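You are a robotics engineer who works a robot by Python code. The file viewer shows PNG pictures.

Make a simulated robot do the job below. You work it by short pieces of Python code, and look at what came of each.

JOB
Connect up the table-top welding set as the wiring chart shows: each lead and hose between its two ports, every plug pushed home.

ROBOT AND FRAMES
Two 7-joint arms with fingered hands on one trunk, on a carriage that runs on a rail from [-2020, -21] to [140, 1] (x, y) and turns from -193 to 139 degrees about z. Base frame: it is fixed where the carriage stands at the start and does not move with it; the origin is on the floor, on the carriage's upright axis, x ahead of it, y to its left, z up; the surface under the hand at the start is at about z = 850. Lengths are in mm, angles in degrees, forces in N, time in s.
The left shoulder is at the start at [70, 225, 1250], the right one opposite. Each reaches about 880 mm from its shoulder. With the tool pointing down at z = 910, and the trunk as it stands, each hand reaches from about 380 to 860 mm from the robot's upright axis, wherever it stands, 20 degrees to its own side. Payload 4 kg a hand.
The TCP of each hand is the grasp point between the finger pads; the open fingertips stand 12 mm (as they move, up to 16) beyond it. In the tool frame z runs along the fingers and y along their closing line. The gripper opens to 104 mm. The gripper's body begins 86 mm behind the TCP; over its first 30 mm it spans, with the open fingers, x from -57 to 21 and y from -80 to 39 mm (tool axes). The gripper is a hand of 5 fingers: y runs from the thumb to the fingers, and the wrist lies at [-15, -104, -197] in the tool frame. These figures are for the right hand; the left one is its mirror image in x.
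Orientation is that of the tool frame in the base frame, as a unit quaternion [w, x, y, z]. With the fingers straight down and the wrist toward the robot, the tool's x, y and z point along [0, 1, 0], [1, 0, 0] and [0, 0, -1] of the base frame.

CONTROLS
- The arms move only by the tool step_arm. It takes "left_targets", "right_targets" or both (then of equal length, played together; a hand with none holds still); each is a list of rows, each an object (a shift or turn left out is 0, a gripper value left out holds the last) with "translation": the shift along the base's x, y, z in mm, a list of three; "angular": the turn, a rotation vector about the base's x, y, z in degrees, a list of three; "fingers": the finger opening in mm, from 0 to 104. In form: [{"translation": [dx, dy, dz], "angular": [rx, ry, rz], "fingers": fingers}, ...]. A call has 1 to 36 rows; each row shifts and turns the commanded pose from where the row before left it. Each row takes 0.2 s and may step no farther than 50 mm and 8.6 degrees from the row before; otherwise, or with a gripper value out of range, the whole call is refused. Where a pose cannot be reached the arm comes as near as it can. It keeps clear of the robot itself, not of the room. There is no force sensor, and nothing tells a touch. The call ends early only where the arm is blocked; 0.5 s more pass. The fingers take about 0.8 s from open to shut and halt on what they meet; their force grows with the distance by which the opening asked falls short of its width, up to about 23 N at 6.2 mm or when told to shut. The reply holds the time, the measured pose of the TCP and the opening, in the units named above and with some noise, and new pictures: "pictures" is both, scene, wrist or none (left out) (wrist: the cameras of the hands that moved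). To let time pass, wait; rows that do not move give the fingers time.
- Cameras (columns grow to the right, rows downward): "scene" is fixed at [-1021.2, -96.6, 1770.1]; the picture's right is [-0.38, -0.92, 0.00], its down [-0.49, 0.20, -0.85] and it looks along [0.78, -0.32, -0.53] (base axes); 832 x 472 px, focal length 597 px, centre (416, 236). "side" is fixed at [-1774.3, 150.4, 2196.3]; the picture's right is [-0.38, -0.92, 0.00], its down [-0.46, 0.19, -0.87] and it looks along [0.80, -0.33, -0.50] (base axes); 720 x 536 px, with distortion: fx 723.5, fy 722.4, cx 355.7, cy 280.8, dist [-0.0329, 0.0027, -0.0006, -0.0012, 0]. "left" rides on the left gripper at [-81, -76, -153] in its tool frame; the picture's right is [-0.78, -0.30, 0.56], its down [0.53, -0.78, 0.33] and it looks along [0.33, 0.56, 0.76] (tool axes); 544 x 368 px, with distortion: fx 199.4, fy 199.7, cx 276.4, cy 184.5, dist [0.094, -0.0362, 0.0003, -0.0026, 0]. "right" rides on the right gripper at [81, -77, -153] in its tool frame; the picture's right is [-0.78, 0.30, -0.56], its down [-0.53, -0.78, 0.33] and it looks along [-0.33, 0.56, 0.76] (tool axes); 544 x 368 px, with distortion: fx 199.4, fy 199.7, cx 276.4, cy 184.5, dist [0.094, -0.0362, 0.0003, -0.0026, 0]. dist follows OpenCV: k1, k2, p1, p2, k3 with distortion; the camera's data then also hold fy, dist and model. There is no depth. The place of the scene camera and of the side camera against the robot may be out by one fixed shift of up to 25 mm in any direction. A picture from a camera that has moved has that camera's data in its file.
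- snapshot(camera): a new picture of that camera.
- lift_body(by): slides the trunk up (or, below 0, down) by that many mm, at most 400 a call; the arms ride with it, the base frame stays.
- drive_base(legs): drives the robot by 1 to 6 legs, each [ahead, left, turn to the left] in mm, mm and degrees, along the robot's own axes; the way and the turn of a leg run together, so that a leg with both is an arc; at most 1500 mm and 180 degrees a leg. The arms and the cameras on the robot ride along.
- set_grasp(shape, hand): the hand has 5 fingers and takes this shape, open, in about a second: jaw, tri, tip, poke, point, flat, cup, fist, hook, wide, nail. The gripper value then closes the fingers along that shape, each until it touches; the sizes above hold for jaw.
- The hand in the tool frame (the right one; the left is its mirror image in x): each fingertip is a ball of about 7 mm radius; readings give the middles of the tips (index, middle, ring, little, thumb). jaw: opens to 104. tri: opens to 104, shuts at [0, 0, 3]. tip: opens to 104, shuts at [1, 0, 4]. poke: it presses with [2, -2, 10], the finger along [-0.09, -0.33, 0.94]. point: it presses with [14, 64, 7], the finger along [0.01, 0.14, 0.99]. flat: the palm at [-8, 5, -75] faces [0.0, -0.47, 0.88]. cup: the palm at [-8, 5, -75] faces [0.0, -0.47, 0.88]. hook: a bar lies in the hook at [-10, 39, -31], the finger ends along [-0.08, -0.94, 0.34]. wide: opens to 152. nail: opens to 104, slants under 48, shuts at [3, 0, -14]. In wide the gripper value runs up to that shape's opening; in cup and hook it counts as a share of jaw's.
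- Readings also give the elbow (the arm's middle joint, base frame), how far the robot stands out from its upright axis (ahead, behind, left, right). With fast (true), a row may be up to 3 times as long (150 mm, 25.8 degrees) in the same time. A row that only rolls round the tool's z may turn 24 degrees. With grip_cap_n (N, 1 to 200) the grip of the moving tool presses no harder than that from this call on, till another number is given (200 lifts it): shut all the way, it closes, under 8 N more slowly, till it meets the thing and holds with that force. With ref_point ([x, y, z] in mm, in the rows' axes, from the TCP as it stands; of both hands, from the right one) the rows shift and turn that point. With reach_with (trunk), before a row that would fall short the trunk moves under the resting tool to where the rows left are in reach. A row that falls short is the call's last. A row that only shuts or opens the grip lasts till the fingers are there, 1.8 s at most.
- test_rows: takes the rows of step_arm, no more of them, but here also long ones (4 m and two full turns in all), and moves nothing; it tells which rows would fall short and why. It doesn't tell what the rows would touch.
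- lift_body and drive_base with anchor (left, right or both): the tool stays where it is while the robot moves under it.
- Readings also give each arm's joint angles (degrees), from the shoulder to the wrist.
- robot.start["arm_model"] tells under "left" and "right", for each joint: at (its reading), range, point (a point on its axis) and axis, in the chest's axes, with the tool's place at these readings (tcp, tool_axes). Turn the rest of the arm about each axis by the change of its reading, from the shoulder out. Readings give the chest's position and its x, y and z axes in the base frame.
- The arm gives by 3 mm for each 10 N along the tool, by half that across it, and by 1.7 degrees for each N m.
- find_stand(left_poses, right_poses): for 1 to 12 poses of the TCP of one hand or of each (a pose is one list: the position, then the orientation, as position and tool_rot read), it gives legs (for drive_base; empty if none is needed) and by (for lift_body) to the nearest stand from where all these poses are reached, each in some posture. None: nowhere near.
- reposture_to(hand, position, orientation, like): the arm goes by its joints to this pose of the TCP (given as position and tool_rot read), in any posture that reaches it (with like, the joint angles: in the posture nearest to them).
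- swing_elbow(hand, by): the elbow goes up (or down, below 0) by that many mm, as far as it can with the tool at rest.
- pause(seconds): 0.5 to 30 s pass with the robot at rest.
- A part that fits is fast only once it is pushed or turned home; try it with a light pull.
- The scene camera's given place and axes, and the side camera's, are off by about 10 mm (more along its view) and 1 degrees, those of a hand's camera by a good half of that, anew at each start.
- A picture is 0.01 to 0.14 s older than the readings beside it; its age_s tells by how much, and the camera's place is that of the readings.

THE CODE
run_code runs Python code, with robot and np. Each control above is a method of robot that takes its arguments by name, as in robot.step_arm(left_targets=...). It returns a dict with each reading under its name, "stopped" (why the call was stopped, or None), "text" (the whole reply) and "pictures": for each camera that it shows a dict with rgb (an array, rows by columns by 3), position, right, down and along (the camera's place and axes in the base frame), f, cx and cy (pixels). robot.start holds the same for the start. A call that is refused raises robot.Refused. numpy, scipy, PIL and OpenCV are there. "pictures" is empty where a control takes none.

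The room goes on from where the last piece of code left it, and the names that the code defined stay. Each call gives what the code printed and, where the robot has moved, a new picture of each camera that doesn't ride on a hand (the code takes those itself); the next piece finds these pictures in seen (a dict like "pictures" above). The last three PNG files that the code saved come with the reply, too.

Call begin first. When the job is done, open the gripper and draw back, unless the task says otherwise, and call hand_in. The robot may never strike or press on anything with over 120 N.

Request:
begin()

```text
The code runs in /workdir/runs/start0.
t: 0.0
left_position: [564.7, -13.4, 1231.7]
left_tool_rot: [-0.001, 0.707, 0.707, 0.0]
left_width: 103.7
left_shape: jaw
left_fingertips: [[-5.6, 57.8, 2.3], [11.6, 58.8, 3.9], [27.9, 59.9, -0.6], [43.3, 57.3, -18.4], [0.1, -58.0, 1.6]]
left_joint angles: [107.3, 16.6, -80.9, 92.8, 71.3, -94.0, 74.0]
left_elbow: [383.9, 302.8, 1350.2]
right_position: [291.8, -345.0, 1226.5]
right_tool_rot: [0.0, 0.707, 0.707, 0.001]
right_width: 103.6
right_shape: jaw
right_fingertips: [[6.2, 57.6, 3.0], [-10.9, 58.6, 4.5], [-28.5, 59.5, 0.2], [-42.7, 56.4, -18.9], [-0.5, -59.5, 2.7]]
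right_joint angles: [77.3, 111.7, -31.8, 143.0, -71.8, 83.1, -141.1]
right_elbow: [-41.1, -543.5, 1293.6]
trunk travel left (down, up): [-745.0, 195.0]
robot x, y, heading: [0.0, -1.2, -0.1]
stands out: [641.0, 2241.0, 368.0, 623.0]
chest position: [0.2, 1.0, 1251.3]
chest axes: [[1.0, 0.0, 0.0], [0.0, 1.0, 0.0], [0.0, 0.0, 1.0]]
at 0 s; pictures: scene, side
```

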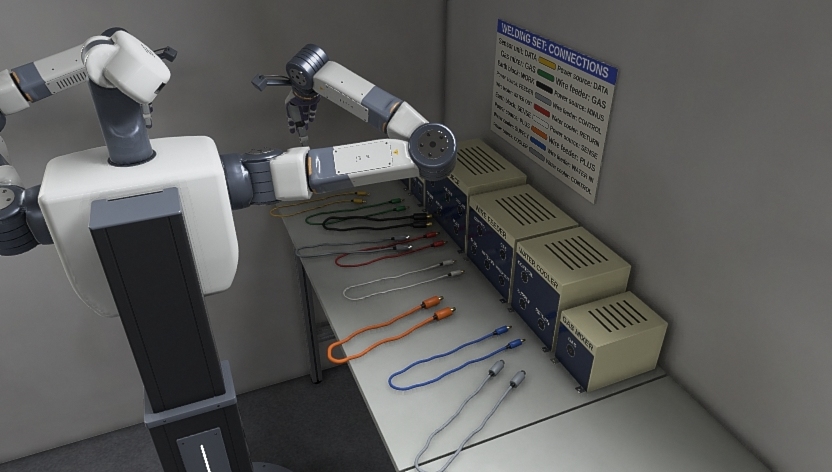

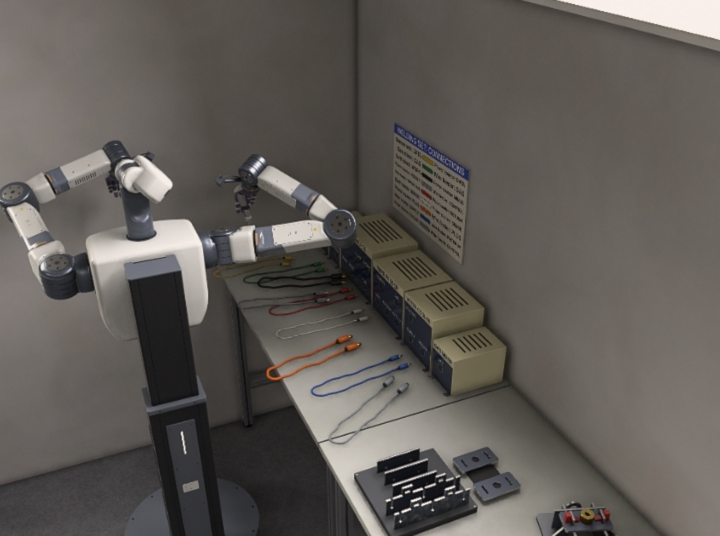

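```python
import cv2, os, time, json
from PIL import Image
print(os.getcwd())
s=robot.start
for k,v in s.items():
    if k not in('pictures','text'): print(k, v)
for k,p in s['pictures'].items():
    print(k,{a:(b if a!='rgb' else b.shape) for a,b in p.items()})
im=s['pictures']['scene']['rgb']
Image.fromarray(im[0:220,470:640]).resize((170*6,220*6),Image.LANCZOS).save('chart.png')
Image.fromarray(im[130:472,260:700]).resize((440*3,342*3),Image.LANCZOS).save('tab.png')
print([m for m in dir(robot) if not m.startswith('_')])
```

```text
/workdir/runs/start0
stopped None
t 0.0
left_position [564.7, -13.4, 1231.7]
left_tool_rot [-0.001, 0.707, 0.707, 0.0]
left_width 103.7
left_shape jaw
left_fingertips [[-5.6, 57.8, 2.3], [11.6, 58.8, 3.9], [27.9, 59.9, -0.6], [43.3, 57.3, -18.4], [0.1, -58.0, 1.6]]
left_joint angles [107.3, 16.6, -80.9, 92.8, 71.3, -94.0, 74.0]
left_elbow [383.9, 302.8, 1350.2]
right_position [291.8, -345.0, 1226.5]
right_tool_rot [0.0, 0.707, 0.707, 0.001]
right_width 103.6
right_shape jaw
right_fingertips [[6.2, 57.6, 3.0], [-10.9, 58.6, 4.5], [-28.5, 59.5, 0.2], [-42.7, 56.4, -18.9], [-0.5, -59.5, 2.7]]
right_joint angles [77.3, 111.7, -31.8, 143.0, -71.8, 83.1, -141.1]
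right_elbow [-41.1, -543.5, 1293.6]
trunk travel left (down, up) [-745.0, 195.0]
robot x, y, heading [0.0, -1.2, -0.1]
stands out [641.0, 2241.0, 368.0, 623.0]
chest position [0.2, 1.0, 1251.3]
chest axes [[1.0, 0.0, 0.0], [0.0, 1.0, 0.0], [0.0, 0.0, 1.0]]
arm_model {'left': {'at': [107.33, 16.64, -80.87, 92.76, 71.32, -94.0, 73.96], 'range': [[-66.0, 170.0], [-23.0, 147.0], [-147.0, 147.0], [2.0, 144.0], [-164.0, 164.0], [-115.0, 115.0], [-172.0, 172.0]], 'point': [[70.0, 155.0, 0.0], [70.0, 225.0, 0.0], [163.3, 254.2, 29.1], [385.4, 303.5, 101.8], [422.1, 210.1, 130.4], [460.9, 1.5, 178.6], [494.0, 1.5, 134.7]], 'axis': [[0.0, -1.0, 0.0], [-0.2979, 0.0, 0.9546], [-0.9146, -0.2864, -0.2854], [0.3375, -0.1521, -0.929], [-0.1783, 0.9587, -0.2217], [-0.7675, -0.2765, -0.5783], [-0.6017, 0.0, 0.7987]], 'slides': [False, False, False, False, False, False, False], 'tcp': [565.4, -13.5, -18.6], 'tool_axes': [[-0.0001, 1.0, -0.0001], [1.0, 0.0001, -0.0001], [-0.0001, -0.0001, -1.0]]}, 'right': {'at': [77.32, 111.74, -31.84, 142.95, -71.78, 83.15, -141.1], 'range': [[-66.0, 170.0], [-23.0, 147.0], [-147.0, 147.0], [2.0, 144.0], [-164.0, 164.0], [-115.0, 115.0], [-172.0, 172.0]], 'point': [[70.0, -155.0, 0.0], [70.0, -225.0, 0.0], [33.1, -319.8, 8.3], [-39.6, -544.7, 42.1], [37.2, -495.2, 92.4], [187.1, -359.5, 172.9], [220.2, -359.5, 128.9]], 'axis': [[0.0, -1.0, 0.0], [-0.2195, 0.0, -0.9756], [-0.3614, -0.9289, 0.0813], [-0.6541, 0.3147, 0.6879], [0.6888, 0.6236, 0.3697], [-0.5015, 0.7781, -0.3782], [0.602, -0.0002, -0.7985]], 'slides': [False, False, False, False, False, False, False], 'tcp': [291.5, -344.5, -24.4], 'tool_axes': [[0.0, 1.0, -0.0002], [1.0, 0.0, 0.0002], [0.0002, -0.0002, -1.0]]}}
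scene {'position': array([-1021.2,   -96.6,  1770.1]), 'right': array([-0.3809, -0.9246,  0.    ]), 'down': array([-0.4896,  0.2017, -0.8483]), 'along': array([ 0.7843, -0.3231, -0.5296]), 'f': 596.6, 'cx': 416.0, 'cy': 236.0, 'age_s': 0.029, 'rgb': (472, 832, 3)}
right {'position': array([ 215.2, -263. , 1377.8]), 'right': array([ 0.2957, -0.7753,  0.5581]), 'down': array([-0.7765, -0.5354, -0.3323]), 'along': array([ 0.5565, -0.3352, -0.7603]), 'f': 199.4, 'cx': 276.4, 'cy': 184.5, 'fy': 199.7, 'dist': array([ 0.094 , -0.0362,  0.0003, -0.0026,  0.    ]), 'model': 'radial', 'age_s': 0.035, 'rgb': (368, 544, 3)}
left {'position': array([ 489.7,  -93.2, 1386.2]), 'right': array([-0.2947, -0.7774, -0.5557]), 'down': array([-0.7779,  0.533 , -0.3331]), 'along': array([ 0.5551,  0.334 , -0.7618]), 'f': 199.4, 'cx': 276.4, 'cy': 184.5, 'fy': 199.7, 'dist': array([ 0.094 , -0.0362,  0.0003, -0.0026,  0.    ]), 'model': 'radial', 'age_s': 0.02, 'rgb': (368, 544, 3)}
side {'position': array([-1774.3,   150.4,  2196.3]), 'right': array([-0.3844, -0.9232,  0.    ]), 'down': array([-0.46  ,  0.1915, -0.867 ]), 'along': array([ 0.8004, -0.3332, -0.4982]), 'f': 723.5, 'cx': 355.7, 'cy': 280.8, 'fy': 722.4, 'dist': array([-0.0329,  0.0027, -0.0006, -0.0012,  0.    ]), 'model': 'radial', 'age_s': 0.034, 'rgb': (536, 720, 3)}
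['Refused', 'start']
at 0 s; pictures: chart.png, tab.png
```

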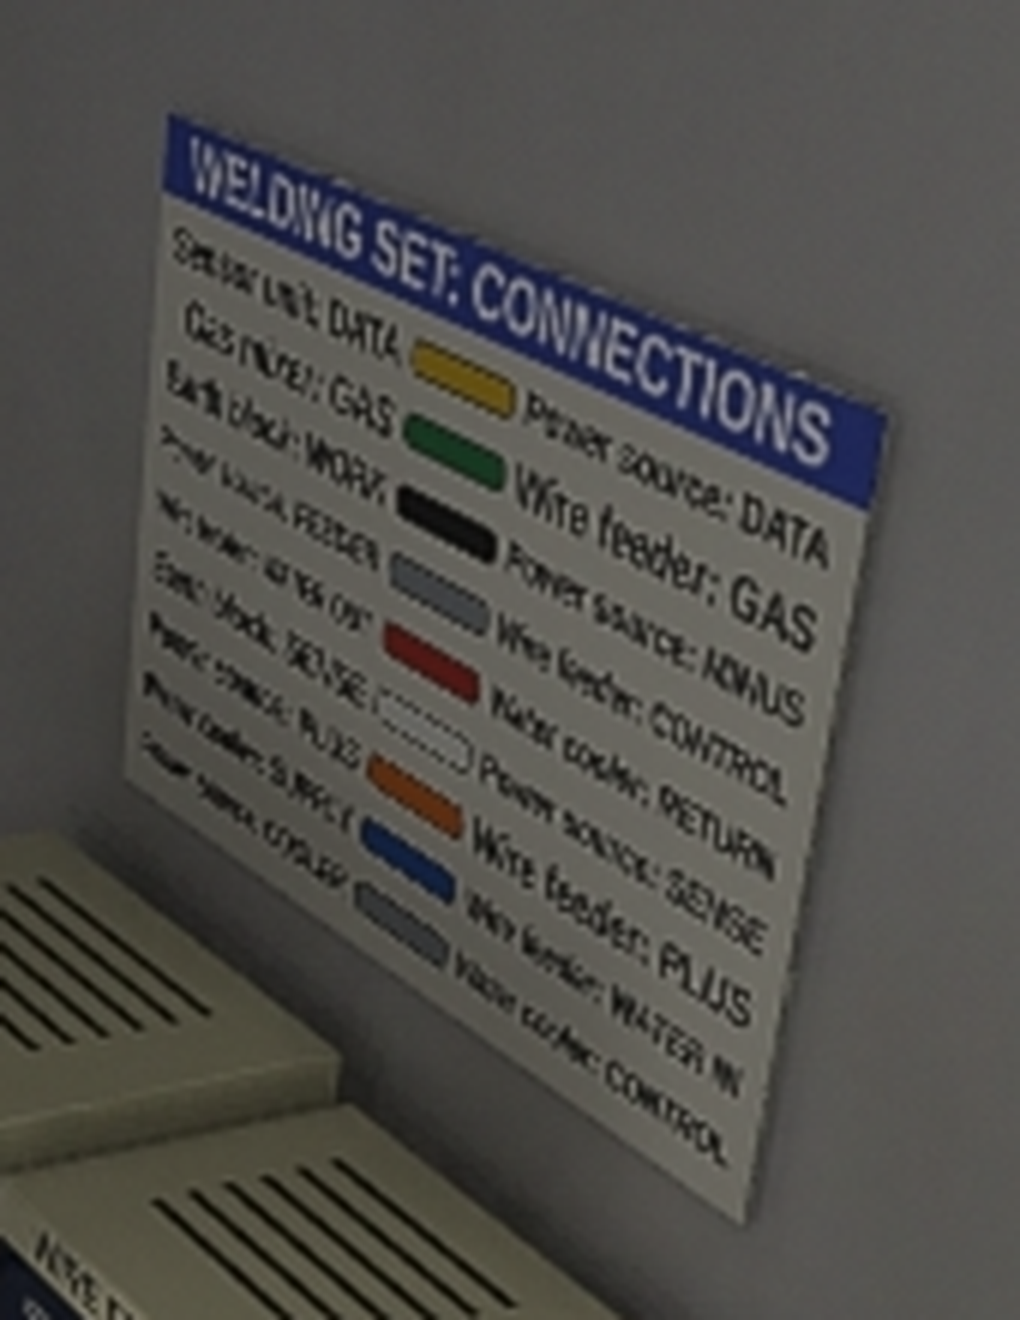

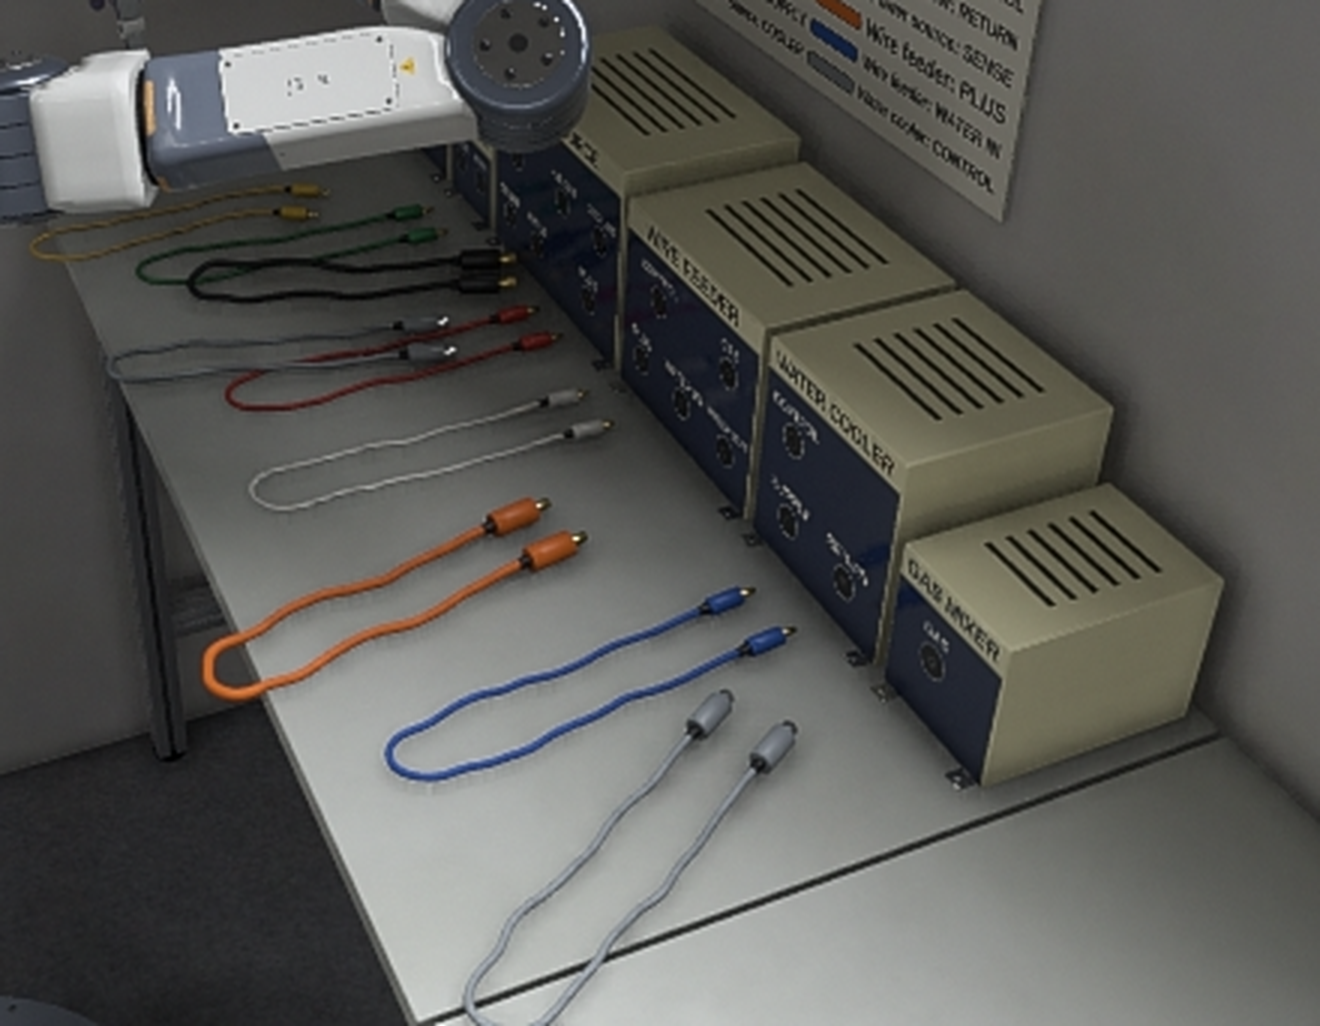

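```python
from scipy.spatial.transform import Rotation as Rot
np.set_printoptions(precision=1,suppress=True,linewidth=160)
def K(c): return np.array([[c['f'],0,c['cx']],[0,c.get('fy',c['f']),c['cy']],[0,0,1.]])
def D(c): return np.array(c.get('dist',np.zeros(5)),float)
def RC(c): return np.array([c['right'],c['down'],c['along']],float).T
def ray(c,u,v):
    p=cv2.undistortPointsIter(np.array([[[u,v]]],float),K(c),D(c),None,None,(cv2.TERM_CRITERIA_COUNT|cv2.TERM_CRITERIA_EPS,100,1e-9))[0,0]
    d=RC(c)@np.array([p[0],p[1],1.]); return np.array(c['position'],float),d/np.linalg.norm(d)
def onz(c,u,v,z):
    o,d=ray(c,u,v); return o+d*(z-o[2])/d[2]
def ony(c,u,v,y):
    o,d=ray(c,u,v); return o+d*(y-o[1])/d[1]
def proj(c,P):
    P=np.atleast_2d(np.array(P,float)); q=(P-c['position'])@RC(c)
    uv,_=cv2.projectPoints(q,np.zeros(3),np.zeros(3),K(c),D(c)); return uv[:,0,:].squeeze()
def tri(obs):
    A=np.zeros((3,3));b=np.zeros(3)
    for c,u,v in obs:
        o,d=ray(c,u,v);M=np.eye(3)-np.outer(d,d);A+=M;b+=M@o
    P=np.linalg.solve(A,b)
    return P,[np.round(proj(c,P)-[u,v],1) for c,u,v in obs]
sc=s['pictures']['scene'];sd=s['pictures']['side']
f=lambda X,Y:(260+X/3,130+Y/3)
for n,(X,Y) in dict(tablefront1=(410,1020),tablefront2=(65,260),back=(1220,735),gasR=(985,785),gasL=(888,690),coolR=(875,665),coolL=(755,540),feedR=(742,518),feedL=(622,385),psR=(612,370),psL=(497,240),gasback=(1188,712)).items():
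    print(n,onz(sc,*f(X,Y),850))
for n,(X,Y) in dict(y1=(300,190),y2=(295,212),g1=(408,212),g2=(420,235),k1=(480,260),k2=(480,283),gr1=(418,324),gr2=(425,353),r1=(513,315),r2=(536,341),w1=(563,398),w2=(586,430),o1=(515,516),o2=(551,549),b1=(726,600),b2=(768,641),gg1=(711,714),gg2=(773,748)).items():
    print(n,onz(sc,*f(X,Y),860))
Image.fromarray(s['pictures']['right']['rgb']).resize((1088,736),Image.LANCZOS).save('r.png')
Image.fromarray(s['pictures']['left']['rgb']).resize((1088,736),Image.LANCZOS).save('l.png')
Image.fromarray(sd['rgb'][190:460,200:520]).resize((1280,1080),Image.LANCZOS).save('sd.png')
```

```text
tablefront1 [-376.1 -325.   850. ]
tablefront2 [ 602.2 -319.2  850. ]
back [-375.7 -937.4  850. ]
gasR [-351.6 -755.2  850. ]
gasL [-248.1 -745.9  850. ]
coolR [-222.1 -751.8  850. ]
coolL [ -61.  -743.5  850. ]
feedR [ -32.  -748.1  850. ]
feedL [ 180.6 -744.2  850. ]
psR [ 206.3 -746.7  850. ]
psL [ 472.  -744.5  850. ]
gasback [-349.1 -932.3  850. ]
y1 [ 638.3 -583.2  860. ]
y2 [ 592.8 -563.   860. ]
g1 [ 547.1 -673.9  860. ]
g2 [ 495.9 -667.7  860. ]
k1 [ 424.5 -705.3  860. ]
k2 [ 382.6 -687.8  860. ]
gr1 [ 334.8 -603.6  860. ]
gr2 [ 285.  -591.4  860. ]
r1 [ 315.1 -694.   860. ]
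r2 [ 264.4 -695.4  860. ]
w1 [ 169. -679.  860.]
w2 [ 116.7 -676.8  860. ]
o1 [  30.  -571.1  860. ]
o2 [ -19.4 -580.7  860. ]
b1 [-126.2 -679.2  860. ]
b2 [-178.5 -685.4  860. ]
gg1 [-229.1 -609.2  860. ]
gg2 [-274.5 -632.9  860. ]
at 0 s; pictures: r.png, l.png, sd.png
```

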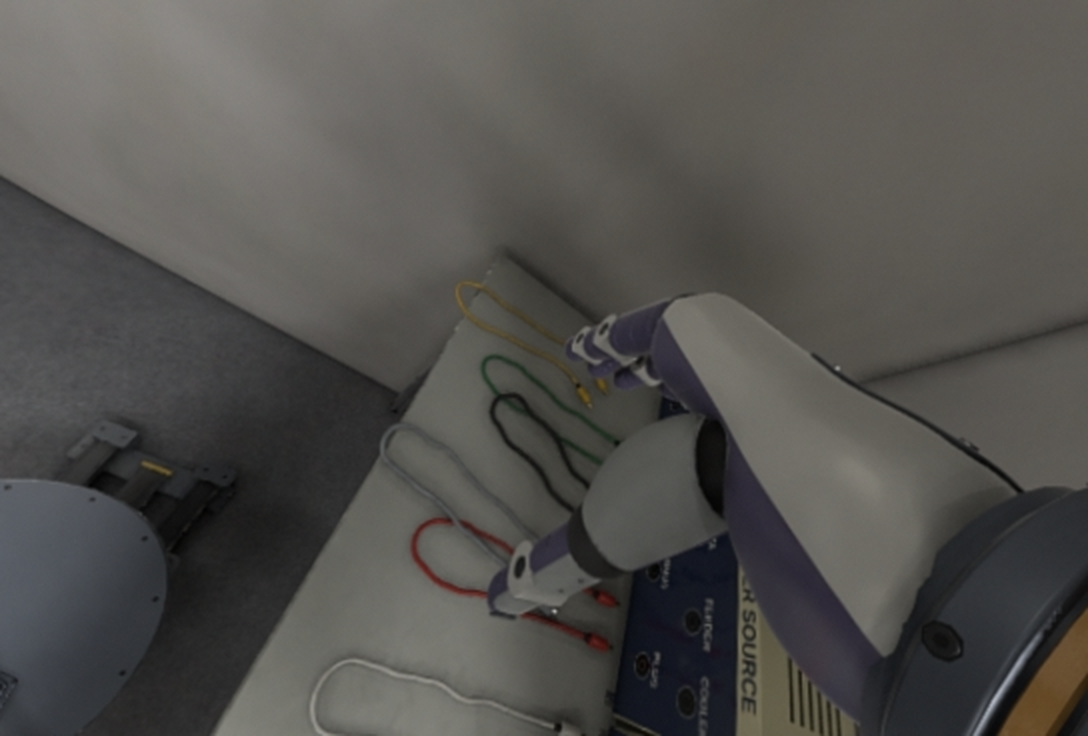

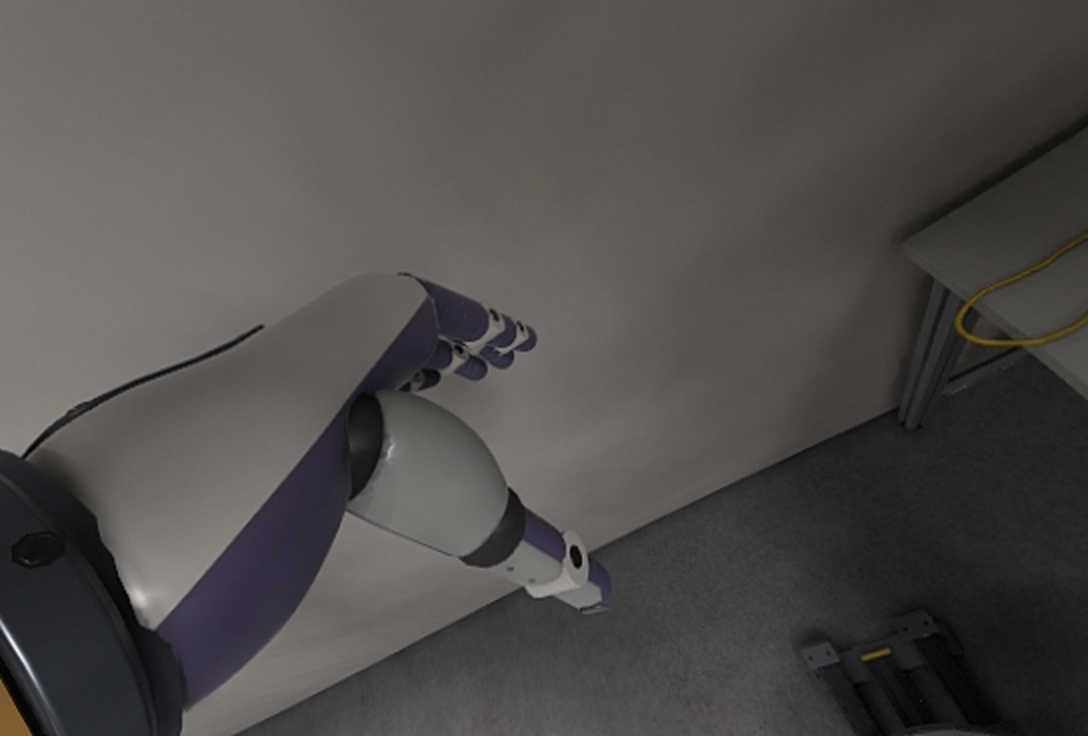

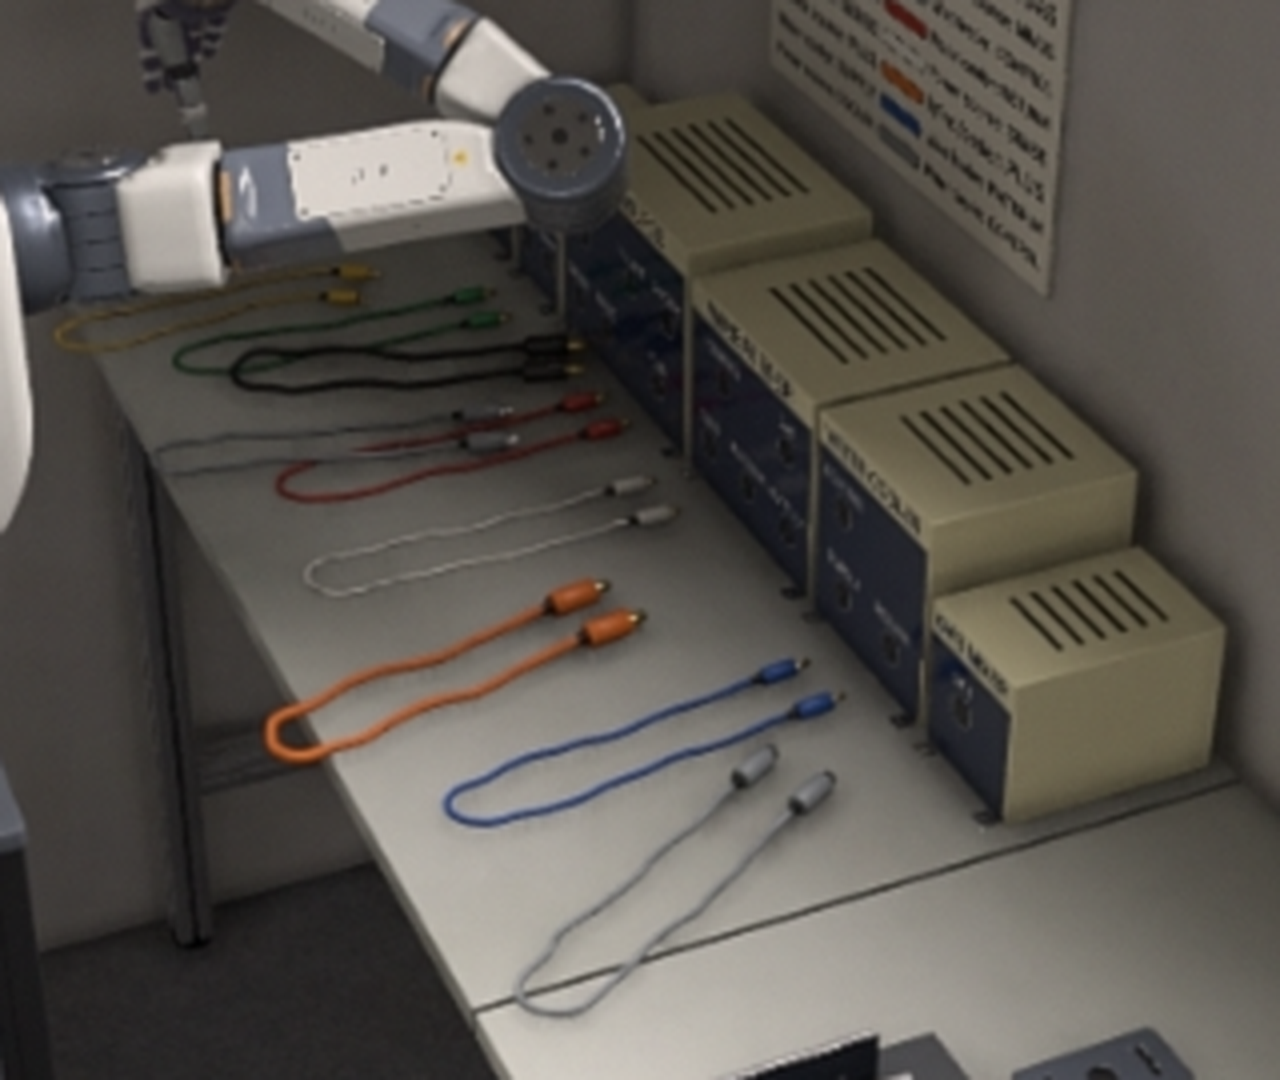

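```python
ST={}
def upd(r):
    for k,v in r.items():
        if k not in('pictures',): ST[k]=v
    return r
upd(robot.start)
def q2R(q): return Rot.from_quat([q[1],q[2],q[3],q[0]]).as_matrix()
def R2q(R):
    q=Rot.from_matrix(R).as_quat(); return [float(q[3]),float(q[0]),float(q[1]),float(q[2])]
def pose(h): return np.array(ST[h+'_position'],float),q2R(ST[h+'_tool_rot'])
def rv(v): return Rot.from_rotvec(np.radians(v)).as_matrix()
def Rx(a): return rv([a,0,0])
def Ry(a): return rv([0,a,0])
def Rz(a): return rv([0,0,a])
def show(*keys):
    for k in keys or ('t','stopped','robot x, y, heading','chest position','left_position','left_tool_rot','left_width','left_joint angles','left_elbow','right_position','right_tool_rot','right_width','right_joint angles','right_elbow'):
        print(k,ST.get(k))
r=upd(robot.drive_base(legs=[[0,0,-90]]))
print(r['text'])
r=robot.snapshot(camera='right'); print(r.keys()); print(r['text'])
Image.fromarray(r['pictures']['right']['rgb']).resize((1088,736),Image.LANCZOS).save('r.png')
r=robot.snapshot(camera='left')
Image.fromarray(r['pictures']['left']['rgb']).resize((1088,736),Image.LANCZOS).save('l.png')
```

```text
t: 4.1
left_position: [-26.0, -564.2, 1231.9]
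left_tool_rot: [0.0, 1.0, -0.01, 0.001]
left_width: 103.7
left_shape: jaw
left_fingertips: [[-5.6, 57.8, 2.3], [11.6, 58.8, 3.9], [27.9, 59.9, -0.6], [43.3, 57.3, -18.4], [0.1, -58.0, 1.6]]
left_joint angles: [107.3, 16.6, -80.9, 92.7, 71.3, -94.0, 73.9]
left_elbow: [296.5, -394.6, 1350.1]
right_position: [-350.0, -283.3, 1225.5]
right_tool_rot: [0.001, 1.0, -0.01, 0.002]
right_width: 103.6
right_shape: jaw
right_fingertips: [[6.2, 57.6, 3.0], [-10.9, 58.6, 4.5], [-28.5, 59.5, 0.2], [-42.7, 56.4, -18.9], [-0.5, -59.5, 2.7]]
right_joint angles: [77.4, 111.8, -31.9, 143.0, -71.8, 83.1, -141.1]
right_elbow: [-545.9, 50.5, 1291.8]
trunk travel left (down, up): [-745.0, 195.0]
robot x, y, heading: [1.2, -2.2, -91.0]
stands out: [641.0, 228.0, 367.0, 2243.0]
chest position: [-0.3, 1.2, 1251.3]
chest axes: [[-0.0208, -0.9998, 0.0002], [0.9998, -0.0208, 0.0005], [-0.0005, 0.0002, 1.0]]
dict_keys(['stopped', 'text', 'taken', 'pictures'])
taken
at 4 s; pictures: scene, side, r.png, l.png
```

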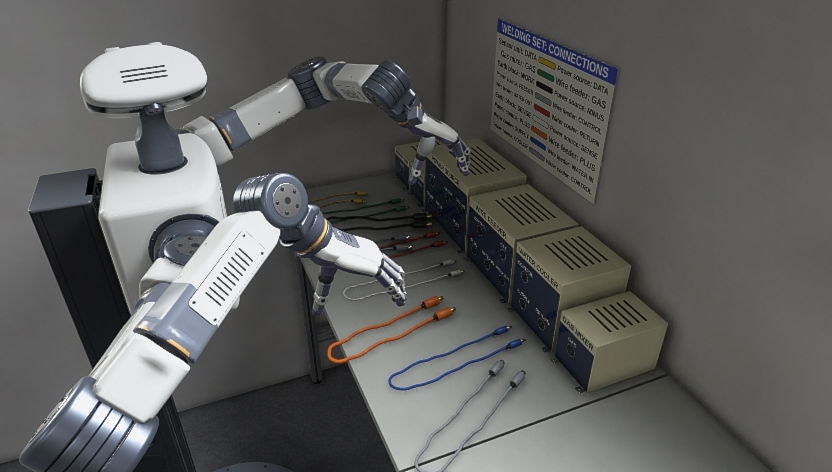

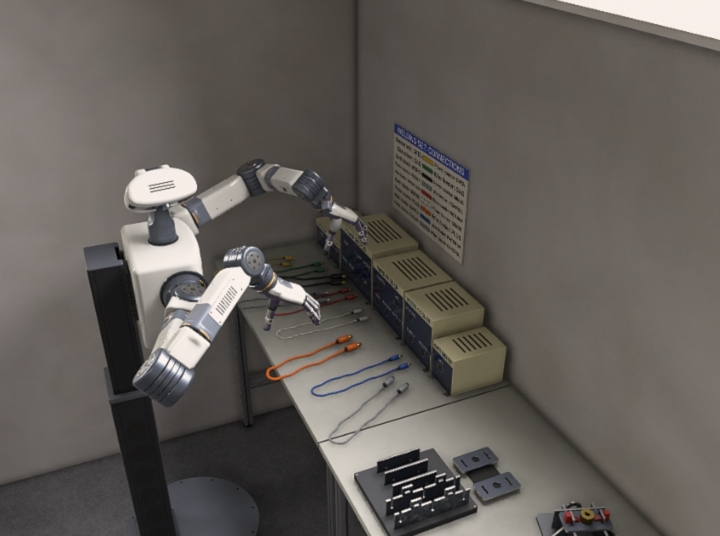

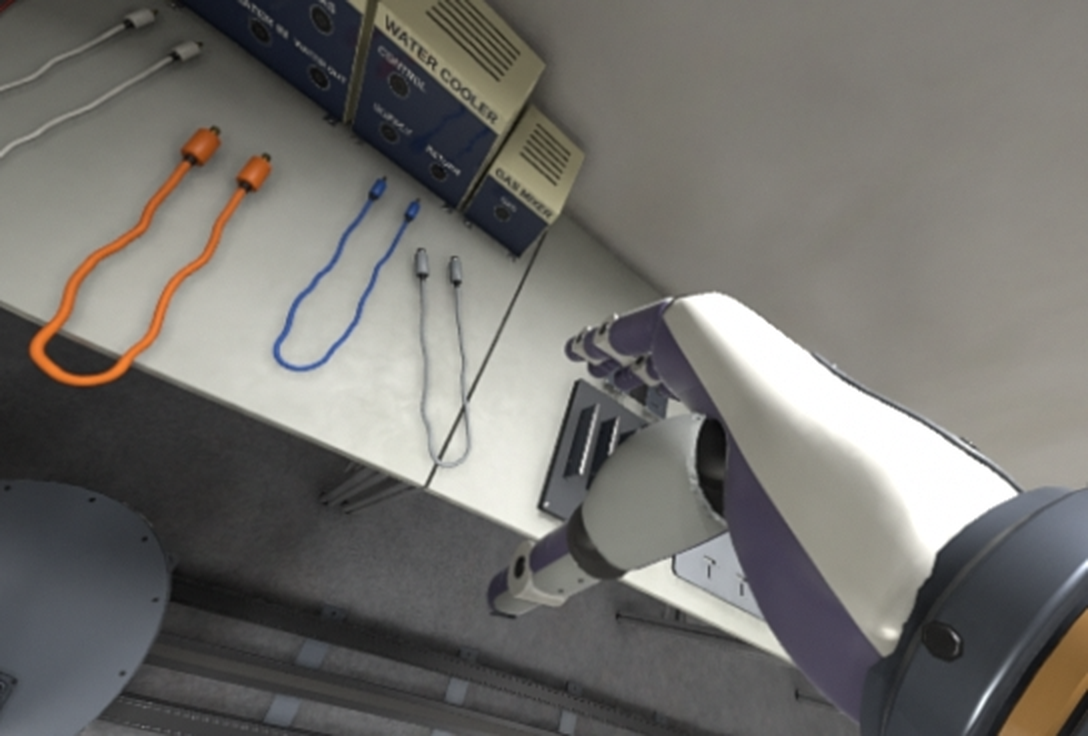

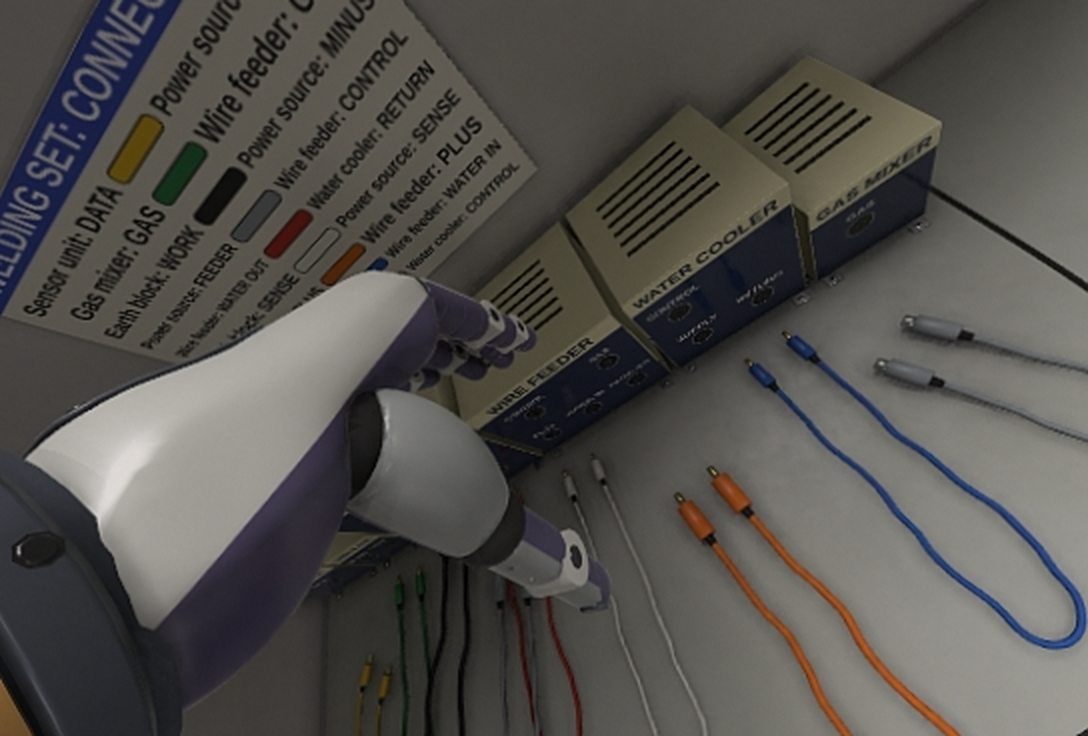

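```python
AM=robot.start['arm_model']
def fk_chest(h,q,all_=False):
    m=AM[h]; R=np.eye(3); t=np.zeros(3); pts=[]
    for i in range(7):
        a=np.array(m['axis'][i]);a=a/np.linalg.norm(a);p=np.array(m['point'][i])
        pts.append(R@p+t)
        Ri=rv(a*(q[i]-m['at'][i])); t=R@(p-Ri@p)+t; R=R@Ri
    P=R@np.array(m['tcp'])+t; Rt=R@np.array(m['tool_axes']).T
    return (P,Rt,np.array(pts)) if all_ else (P,Rt)
def chest(): return np.array(ST['chest position']),np.array(ST['chest axes']).T
def fk(h,q=None,ch=None):
    if q is None:q=ST[h+'_joint angles']
    c,Rc=ch or chest();P,R,pts=fk_chest(h,q,True);return c+Rc@P,Rc@R,pts@Rc.T+c
for h in('left','right'):
    print(fk(h)[0],pose(h)[0]);print(fk(h)[2])
def snap(c):
    return robot.snapshot(camera=c)['pictures'][c]
def save(im,name='a.png',sc=2,box=None,gam=1.0):
    if isinstance(im,dict): im=im['rgb']
    if box is not None: im=im[max(0,int(box[1])):int(box[3]),max(0,int(box[0])):int(box[2])]
    if gam!=1: im=(255*(im/255.)**gam).astype(np.uint8)
    Image.fromarray(im).resize((int(im.shape[1]*sc),int(im.shape[0]*sc)),Image.BICUBIC).save(name)
def grip(h,w,cap=None,n=1):
    kw={h+'_targets':[{'fingers':float(w)}]*n}
    if cap: kw['grip_cap_n']=cap
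    return upd(robot.step_arm(**kw))
ims=[]
for shp in('tri','tip','jaw'):
    r=upd(robot.set_grasp(shape=shp,hand='right'))
    for w in(104,50,20,0):
        r=grip('right',w)
        print(shp,w,r['right_width'],r['right_fingertips'],r['t'])
        if w==20: ims.append(snap('right')['rgb'][100:368,180:450])
save(np.hstack(ims),'a.png',2)
print(r['text'])
```

```text
[ -25.6 -564.  1232.4] [ -26.  -564.2 1231.9]
[[ 153.2  -72.  1251.4]
 [ 223.2  -73.5 1251.4]
 [ 250.4 -167.4 1280.5]
 [ 294.8 -390.5 1353.2]
 [ 200.7 -425.3 1381.7]
 [  -8.7 -459.9 1429.7]
 [  -9.3 -493.  1385.8]]
[-350.8 -283.  1226.8] [-350.  -283.3 1225.5]
[[-156.7  -65.6 1251.2]
 [-226.7  -64.1 1251.2]
 [-320.7  -25.1 1259.4]
 [-544.    52.5 1293. ]
 [-496.1  -25.3 1343.4]
 [-363.6 -178.1 1423.9]
 [-364.3 -211.2 1380. ]]
tri 104 102.2 [[8.7, 58.1, 3.9], [-9.1, 58.9, 4.3], [-24.9, -7.2, -54.4], [-35.8, -8.8, -61.9], [-1.0, -60.2, 2.2]] 5.8
tri 50 46.0 [[7.7, 30.5, 3.4], [-9.5, 31.3, 3.7], [-24.9, -7.2, -54.4], [-35.8, -8.0, -61.8], [-0.3, -28.6, 2.9]] 7.2
tri 20 19.6 [[7.4, 16.6, 3.7], [-8.9, 15.7, 3.8], [-24.9, -7.2, -54.4], [-35.8, -8.0, -61.8], [0.0, -16.6, 2.5]] 8.8
tri 0 0.2 [[8.3, 0.6, 2.6], [-8.4, 2.2, 3.1], [-24.9, -6.3, -56.4], [-36.1, -7.7, -63.3], [-1.1, -4.1, 2.2]] 10.1
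tip 104 103.8 [[0.4, 58.9, 2.1], [-8.7, -3.7, -46.8], [-25.4, -7.3, -55.3], [-36.0, -8.3, -62.0], [-0.8, -58.6, 1.4]] 11.4
tip 50 44.8 [[0.2, 28.4, 3.8], [-8.6, -4.8, -48.2], [-25.4, -7.3, -55.3], [-36.0, -8.3, -62.0], [0.1, -29.0, 3.5]] 13.0
tip 20 19.6 [[0.7, 15.3, 3.2], [-8.6, -3.3, -48.4], [-24.9, -7.2, -55.4], [-37.0, -7.4, -62.4], [0.1, -16.5, 2.6]] 14.2
tip 0 0.1 [[1.2, 4.2, 3.3], [-8.3, -4.4, -49.1], [-25.5, -6.3, -57.2], [-35.9, -7.2, -63.6], [-1.7, -5.3, 2.4]] 15.6
jaw 104 102.4 [[6.2, 57.2, 2.2], [-11.5, 58.8, 4.4], [-28.3, 59.3, 0.8], [-43.8, 55.0, -17.6], [-0.2, -59.4, 2.1]] 17.2
jaw 50 50.0 [[5.8, 32.5, 4.1], [-11.2, 31.4, 4.7], [-27.6, 33.1, 1.1], [-42.1, 35.3, -12.1], [0.5, -32.9, 3.2]] 18.8
jaw 20 20.3 [[6.0, 16.5, 3.8], [-10.9, 16.8, 4.5], [-27.8, 17.5, 0.3], [-43.0, 19.8, -11.9], [0.1, -17.6, 2.9]] 20.5
jaw 0 0.0 [[10.2, 0.8, 3.6], [-9.7, 1.6, 3.2], [-28.4, 4.7, -0.4], [-42.1, 6.4, -13.0], [-1.1, 0.9, 0.6]] 22.1
t: 22.1
left_position: [-24.1, -564.4, 1232.1]
left_tool_rot: [0.001, 1.0, -0.009, -0.001]
left_width: 103.7
left_shape: jaw
left_fingertips: [[-5.6, 57.8, 2.3], [11.6, 58.8, 3.9], [27.9, 59.9, -0.6], [43.3, 57.3, -18.4], [0.1, -58.0, 1.6]]
left_joint angles: [107.3, 16.6, -80.9, 92.8, 71.3, -94.0, 74.0]
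left_elbow: [296.5, -391.3, 1353.9]
right_position: [-350.1, -284.3, 1225.9]
right_tool_rot: [0.0, 1.0, -0.009, 0.0]
right_width: 0.0
right_shape: jaw
right_fingertips: [[10.2, 0.8, 3.6], [-9.7, 1.6, 3.2], [-28.4, 4.7, -0.4], [-42.1, 6.4, -13.0], [-1.1, 0.9, 0.6]]
right_joint angles: [77.3, 111.7, -31.8, 143.0, -71.8, 83.2, -141.1]
right_elbow: [-543.7, 48.3, 1290.2]
right joints allow a turn about the tool's z of: [0.0, -20.0]
trunk travel left (down, up): [-745.0, 195.0]
robot x, y, heading: [1.2, -2.2, -90.9]
stands out: [641.0, 228.0, 368.0, 2243.0]
chest position: [0.2, 1.0, 1251.3]
chest axes: [[-0.0198, -0.9998, 0.0], [0.9998, -0.0198, 0.0], [0.0, 0.0, 1.0]]
at 22 s; pictures: scene, side, a.png
```

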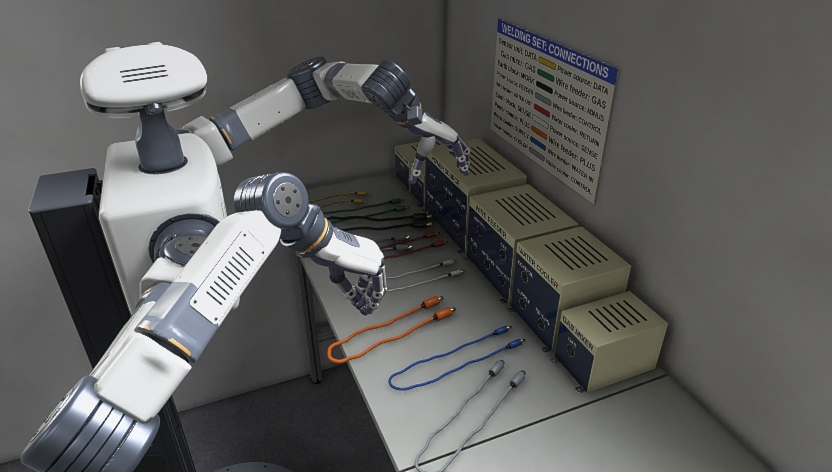

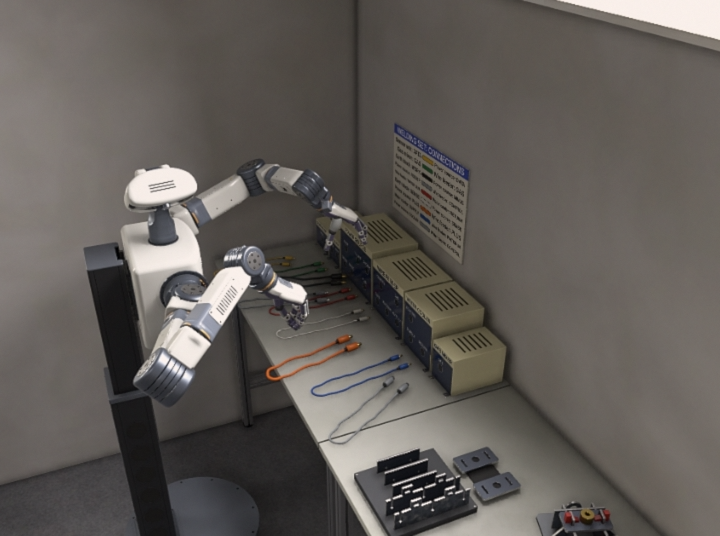

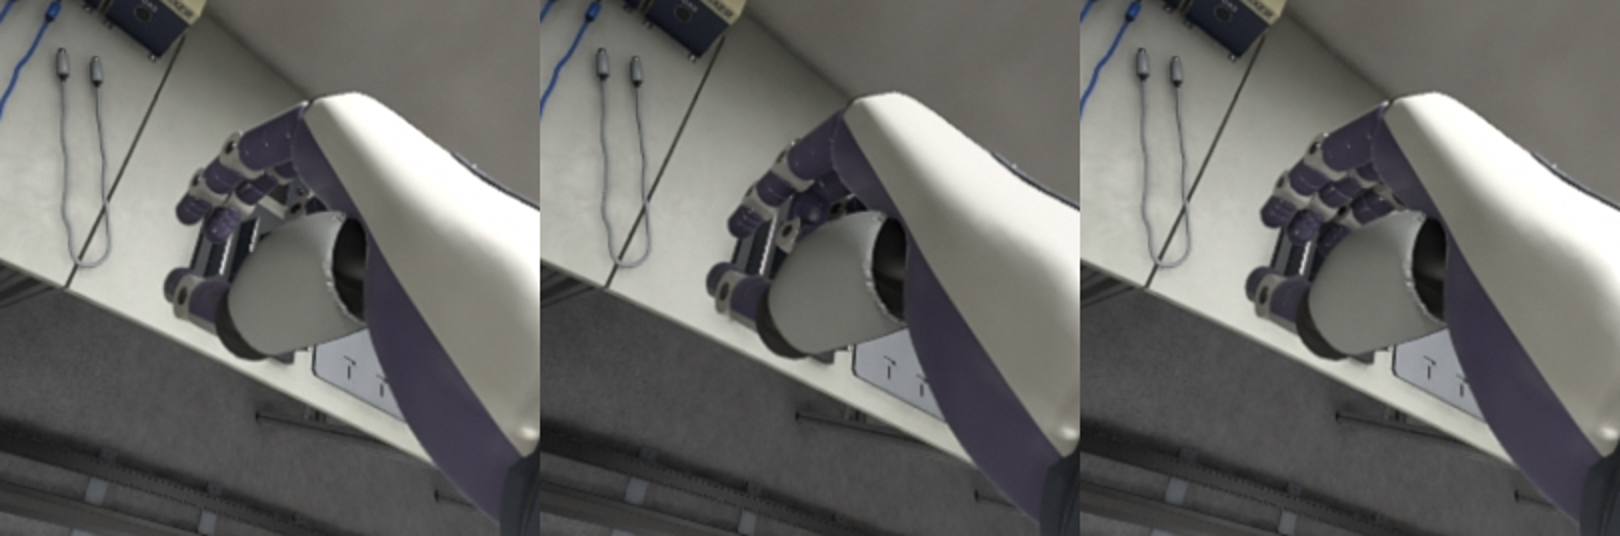

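```python
from scipy.optimize import least_squares
R0=np.array([[1,0,0],[0,-1,0],[0,0,-1.]])
def RA(h,tilt=25,yaw=0,roll=0):
    # index finger toward the panel; tilt: fingers lean toward the panel; roll about the plug axis
    b=Rz(90 if h=='left' else -90)@R0
    return Rz(yaw)@Ry(roll)@Rx(-tilt)@b
def rerr(Ra,Rb): return np.degrees(Rot.from_matrix(Ra@Rb.T).as_rotvec())
def ik(h,P,R,ch=None,q0=None,n=12,seed=0):
    rg=np.array(AM[h]['range']);rs=np.random.RandomState(seed);out=[]
    mid=rg.mean(1);half=(rg[:,1]-rg[:,0])/2
    for i in range(n):
        q=np.clip(q0,rg[:,0]+1,rg[:,1]-1) if (q0 is not None and i==0) else mid+half*rs.uniform(-.8,.8,7)
        def res(q):
            p,r,pts=fk(h,q,ch); return np.r_[p-P,3*rerr(r,R),0.7*((q-mid)/half)**3]
        o=least_squares(res,q,bounds=(rg[:,0],rg[:,1]),max_nfev=60)
        p,r,pts=fk(h,o.x,ch)
        if np.linalg.norm(p-P)<2 and np.linalg.norm(rerr(r,R))<1:
            mg=min((o.x-rg[:,0]).min(),(rg[:,1]-o.x).min())
            if not any(np.abs(o.x-a[1]).max()<15 for a in out): out.append((round(mg),o.x,pts[3]))
    return sorted(out,key=lambda a:-a[0])
def mkrows(p0,r0,P,R,step=40,astep=7,n=None):
    d=np.array(P,float)-p0;a=rerr(R,r0)
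    if n is None: n=max(1,int(np.ceil(np.linalg.norm(d)/step)),int(np.ceil(np.linalg.norm(a)/astep)))
    return [{'translation':[float(x) for x in d/n],'angular':[float(x) for x in a/n]} for _ in range(n)]
def chs(x,hd=-90,z=1251): return np.array([x,0,z]),Rz(hd)
t0=time.time()
for P in([700,-720,900],[300,-720,900],[100,-720,900],[600,-570,860],[300,-570,860]):
    print(P)
    for o in ik('left',np.array(P),RA('left'),chs(100),n=6): print('   ',o)
print(time.time()-t0)
p,r=pose('left')
t=robot.test_rows(left_targets=mkrows(p,r,[200,-560,1100],RA('left'),n=4));print(t)
```

```text
[700, -720, 900]
    (33, array([ 56.1,  16.5,  32.1,  35.3, -42.3, -53.9,  74.6]), array([ 432. , -347.6, 1085.1]))
    (33, array([ 62.7,  40.2, -59.9,  35.3,  28.2, -57.1, 105.8]), array([ 531.2, -315.4, 1135.8]))
    (33, array([ 53.4,  28.8,  -8.8,  35.3,  -8.5, -59.6,  89. ]), array([ 486.5, -322. , 1088.4]))
    (33, array([  75.8,   41.8, -101.5,   35.3, -124.9,   50.1,  -64.4]), array([ 537. , -327.4, 1181.8]))
    (33, array([ 53.6,  22.6,  11.6,  35.3, -25. , -57.7,  81.5]), array([ 459.4, -332.9, 1081.2]))
[300, -720, 900]
    (21, array([ 66.3,  15.2, -78. ,  58.5,  25.3, -93.6, 142.3]), array([ 395.1, -376.8, 1120.8]))
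    (19, array([ 49.4,   4.5, -37.3,  58.5, -13.5, -95.8, 121.4]), array([ 339.6, -338.3, 1041.7]))
    (14, array([ 43.6,  -8.7, -10.4,  58.5, -40.7, -88.8, 107.8]), array([ 270. , -315.4, 1021.3]))
    (11, array([ 43.1, -12. ,  -4.3,  58.5, 133.4,  86.4, -74.7]), array([ 253.1, -311.7, 1022.1]))
[100, -720, 900]
[600, -570, 860]
    (35, array([ 16.3,  12. ,  17. ,  91.5, -22.3, -77.6,  78.9]), array([ 401.5, -181.3,  938.3]))
    (35, array([ 41. ,  62.1, -61.8,  91.5,  23. , -77.1, 137. ]), array([ 617.4, -191.5, 1125.6]))
    (14, array([  20.5,    1.9,   27.9,   91.5,  149.8,   72.4, -111.9]), array([ 345.5, -205.5,  939.2]))
[300, -570, 860]
    (14, array([ 15.3,  -8.9, -13.4,  94.8, 133. ,  95.2, -78.4]), array([ 267.7, -177. ,  932.8]))
    (9, array([  21.7,    7.2,  -30.4,   94.8,  -28.2, -106.5,  116.4]), array([ 357.4, -211.2,  942.8]))
    (6, array([  53. ,   29.1,  -78.5,   94.8,   20.5, -109.2,  157.3]), array([ 473.3, -317.3, 1069.7]))
    (0, array([  93.1,   17.6, -134.9,   94.8,   61.1,  -81.9, -172. ]), array([ 414.1, -398.7, 1254.8]))
4.068946599960327
{'stopped': None, 'text': 'every row is in reach\nleft fingertips at the last pose, as now bent (base frame): [[257.0, -568.0, 1100.0], [258.0, -553.0, 1092.0], [259.0, -535.0, 1088.0], [256.0, -514.0, 1099.0], [140.0, -561.0, 1098.0]]', 'every row is in reach': '', 'left fingertips at the last pose, as now bent (base frame)': [[257.0, -568.0, 1100.0], [258.0, -553.0, 1092.0], [259.0, -535.0, 1088.0], [256.0, -514.0, 1099.0], [140.0, -561.0, 1098.0]], 'pictures': {}}
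at 22 s; pictures: scene, side
```

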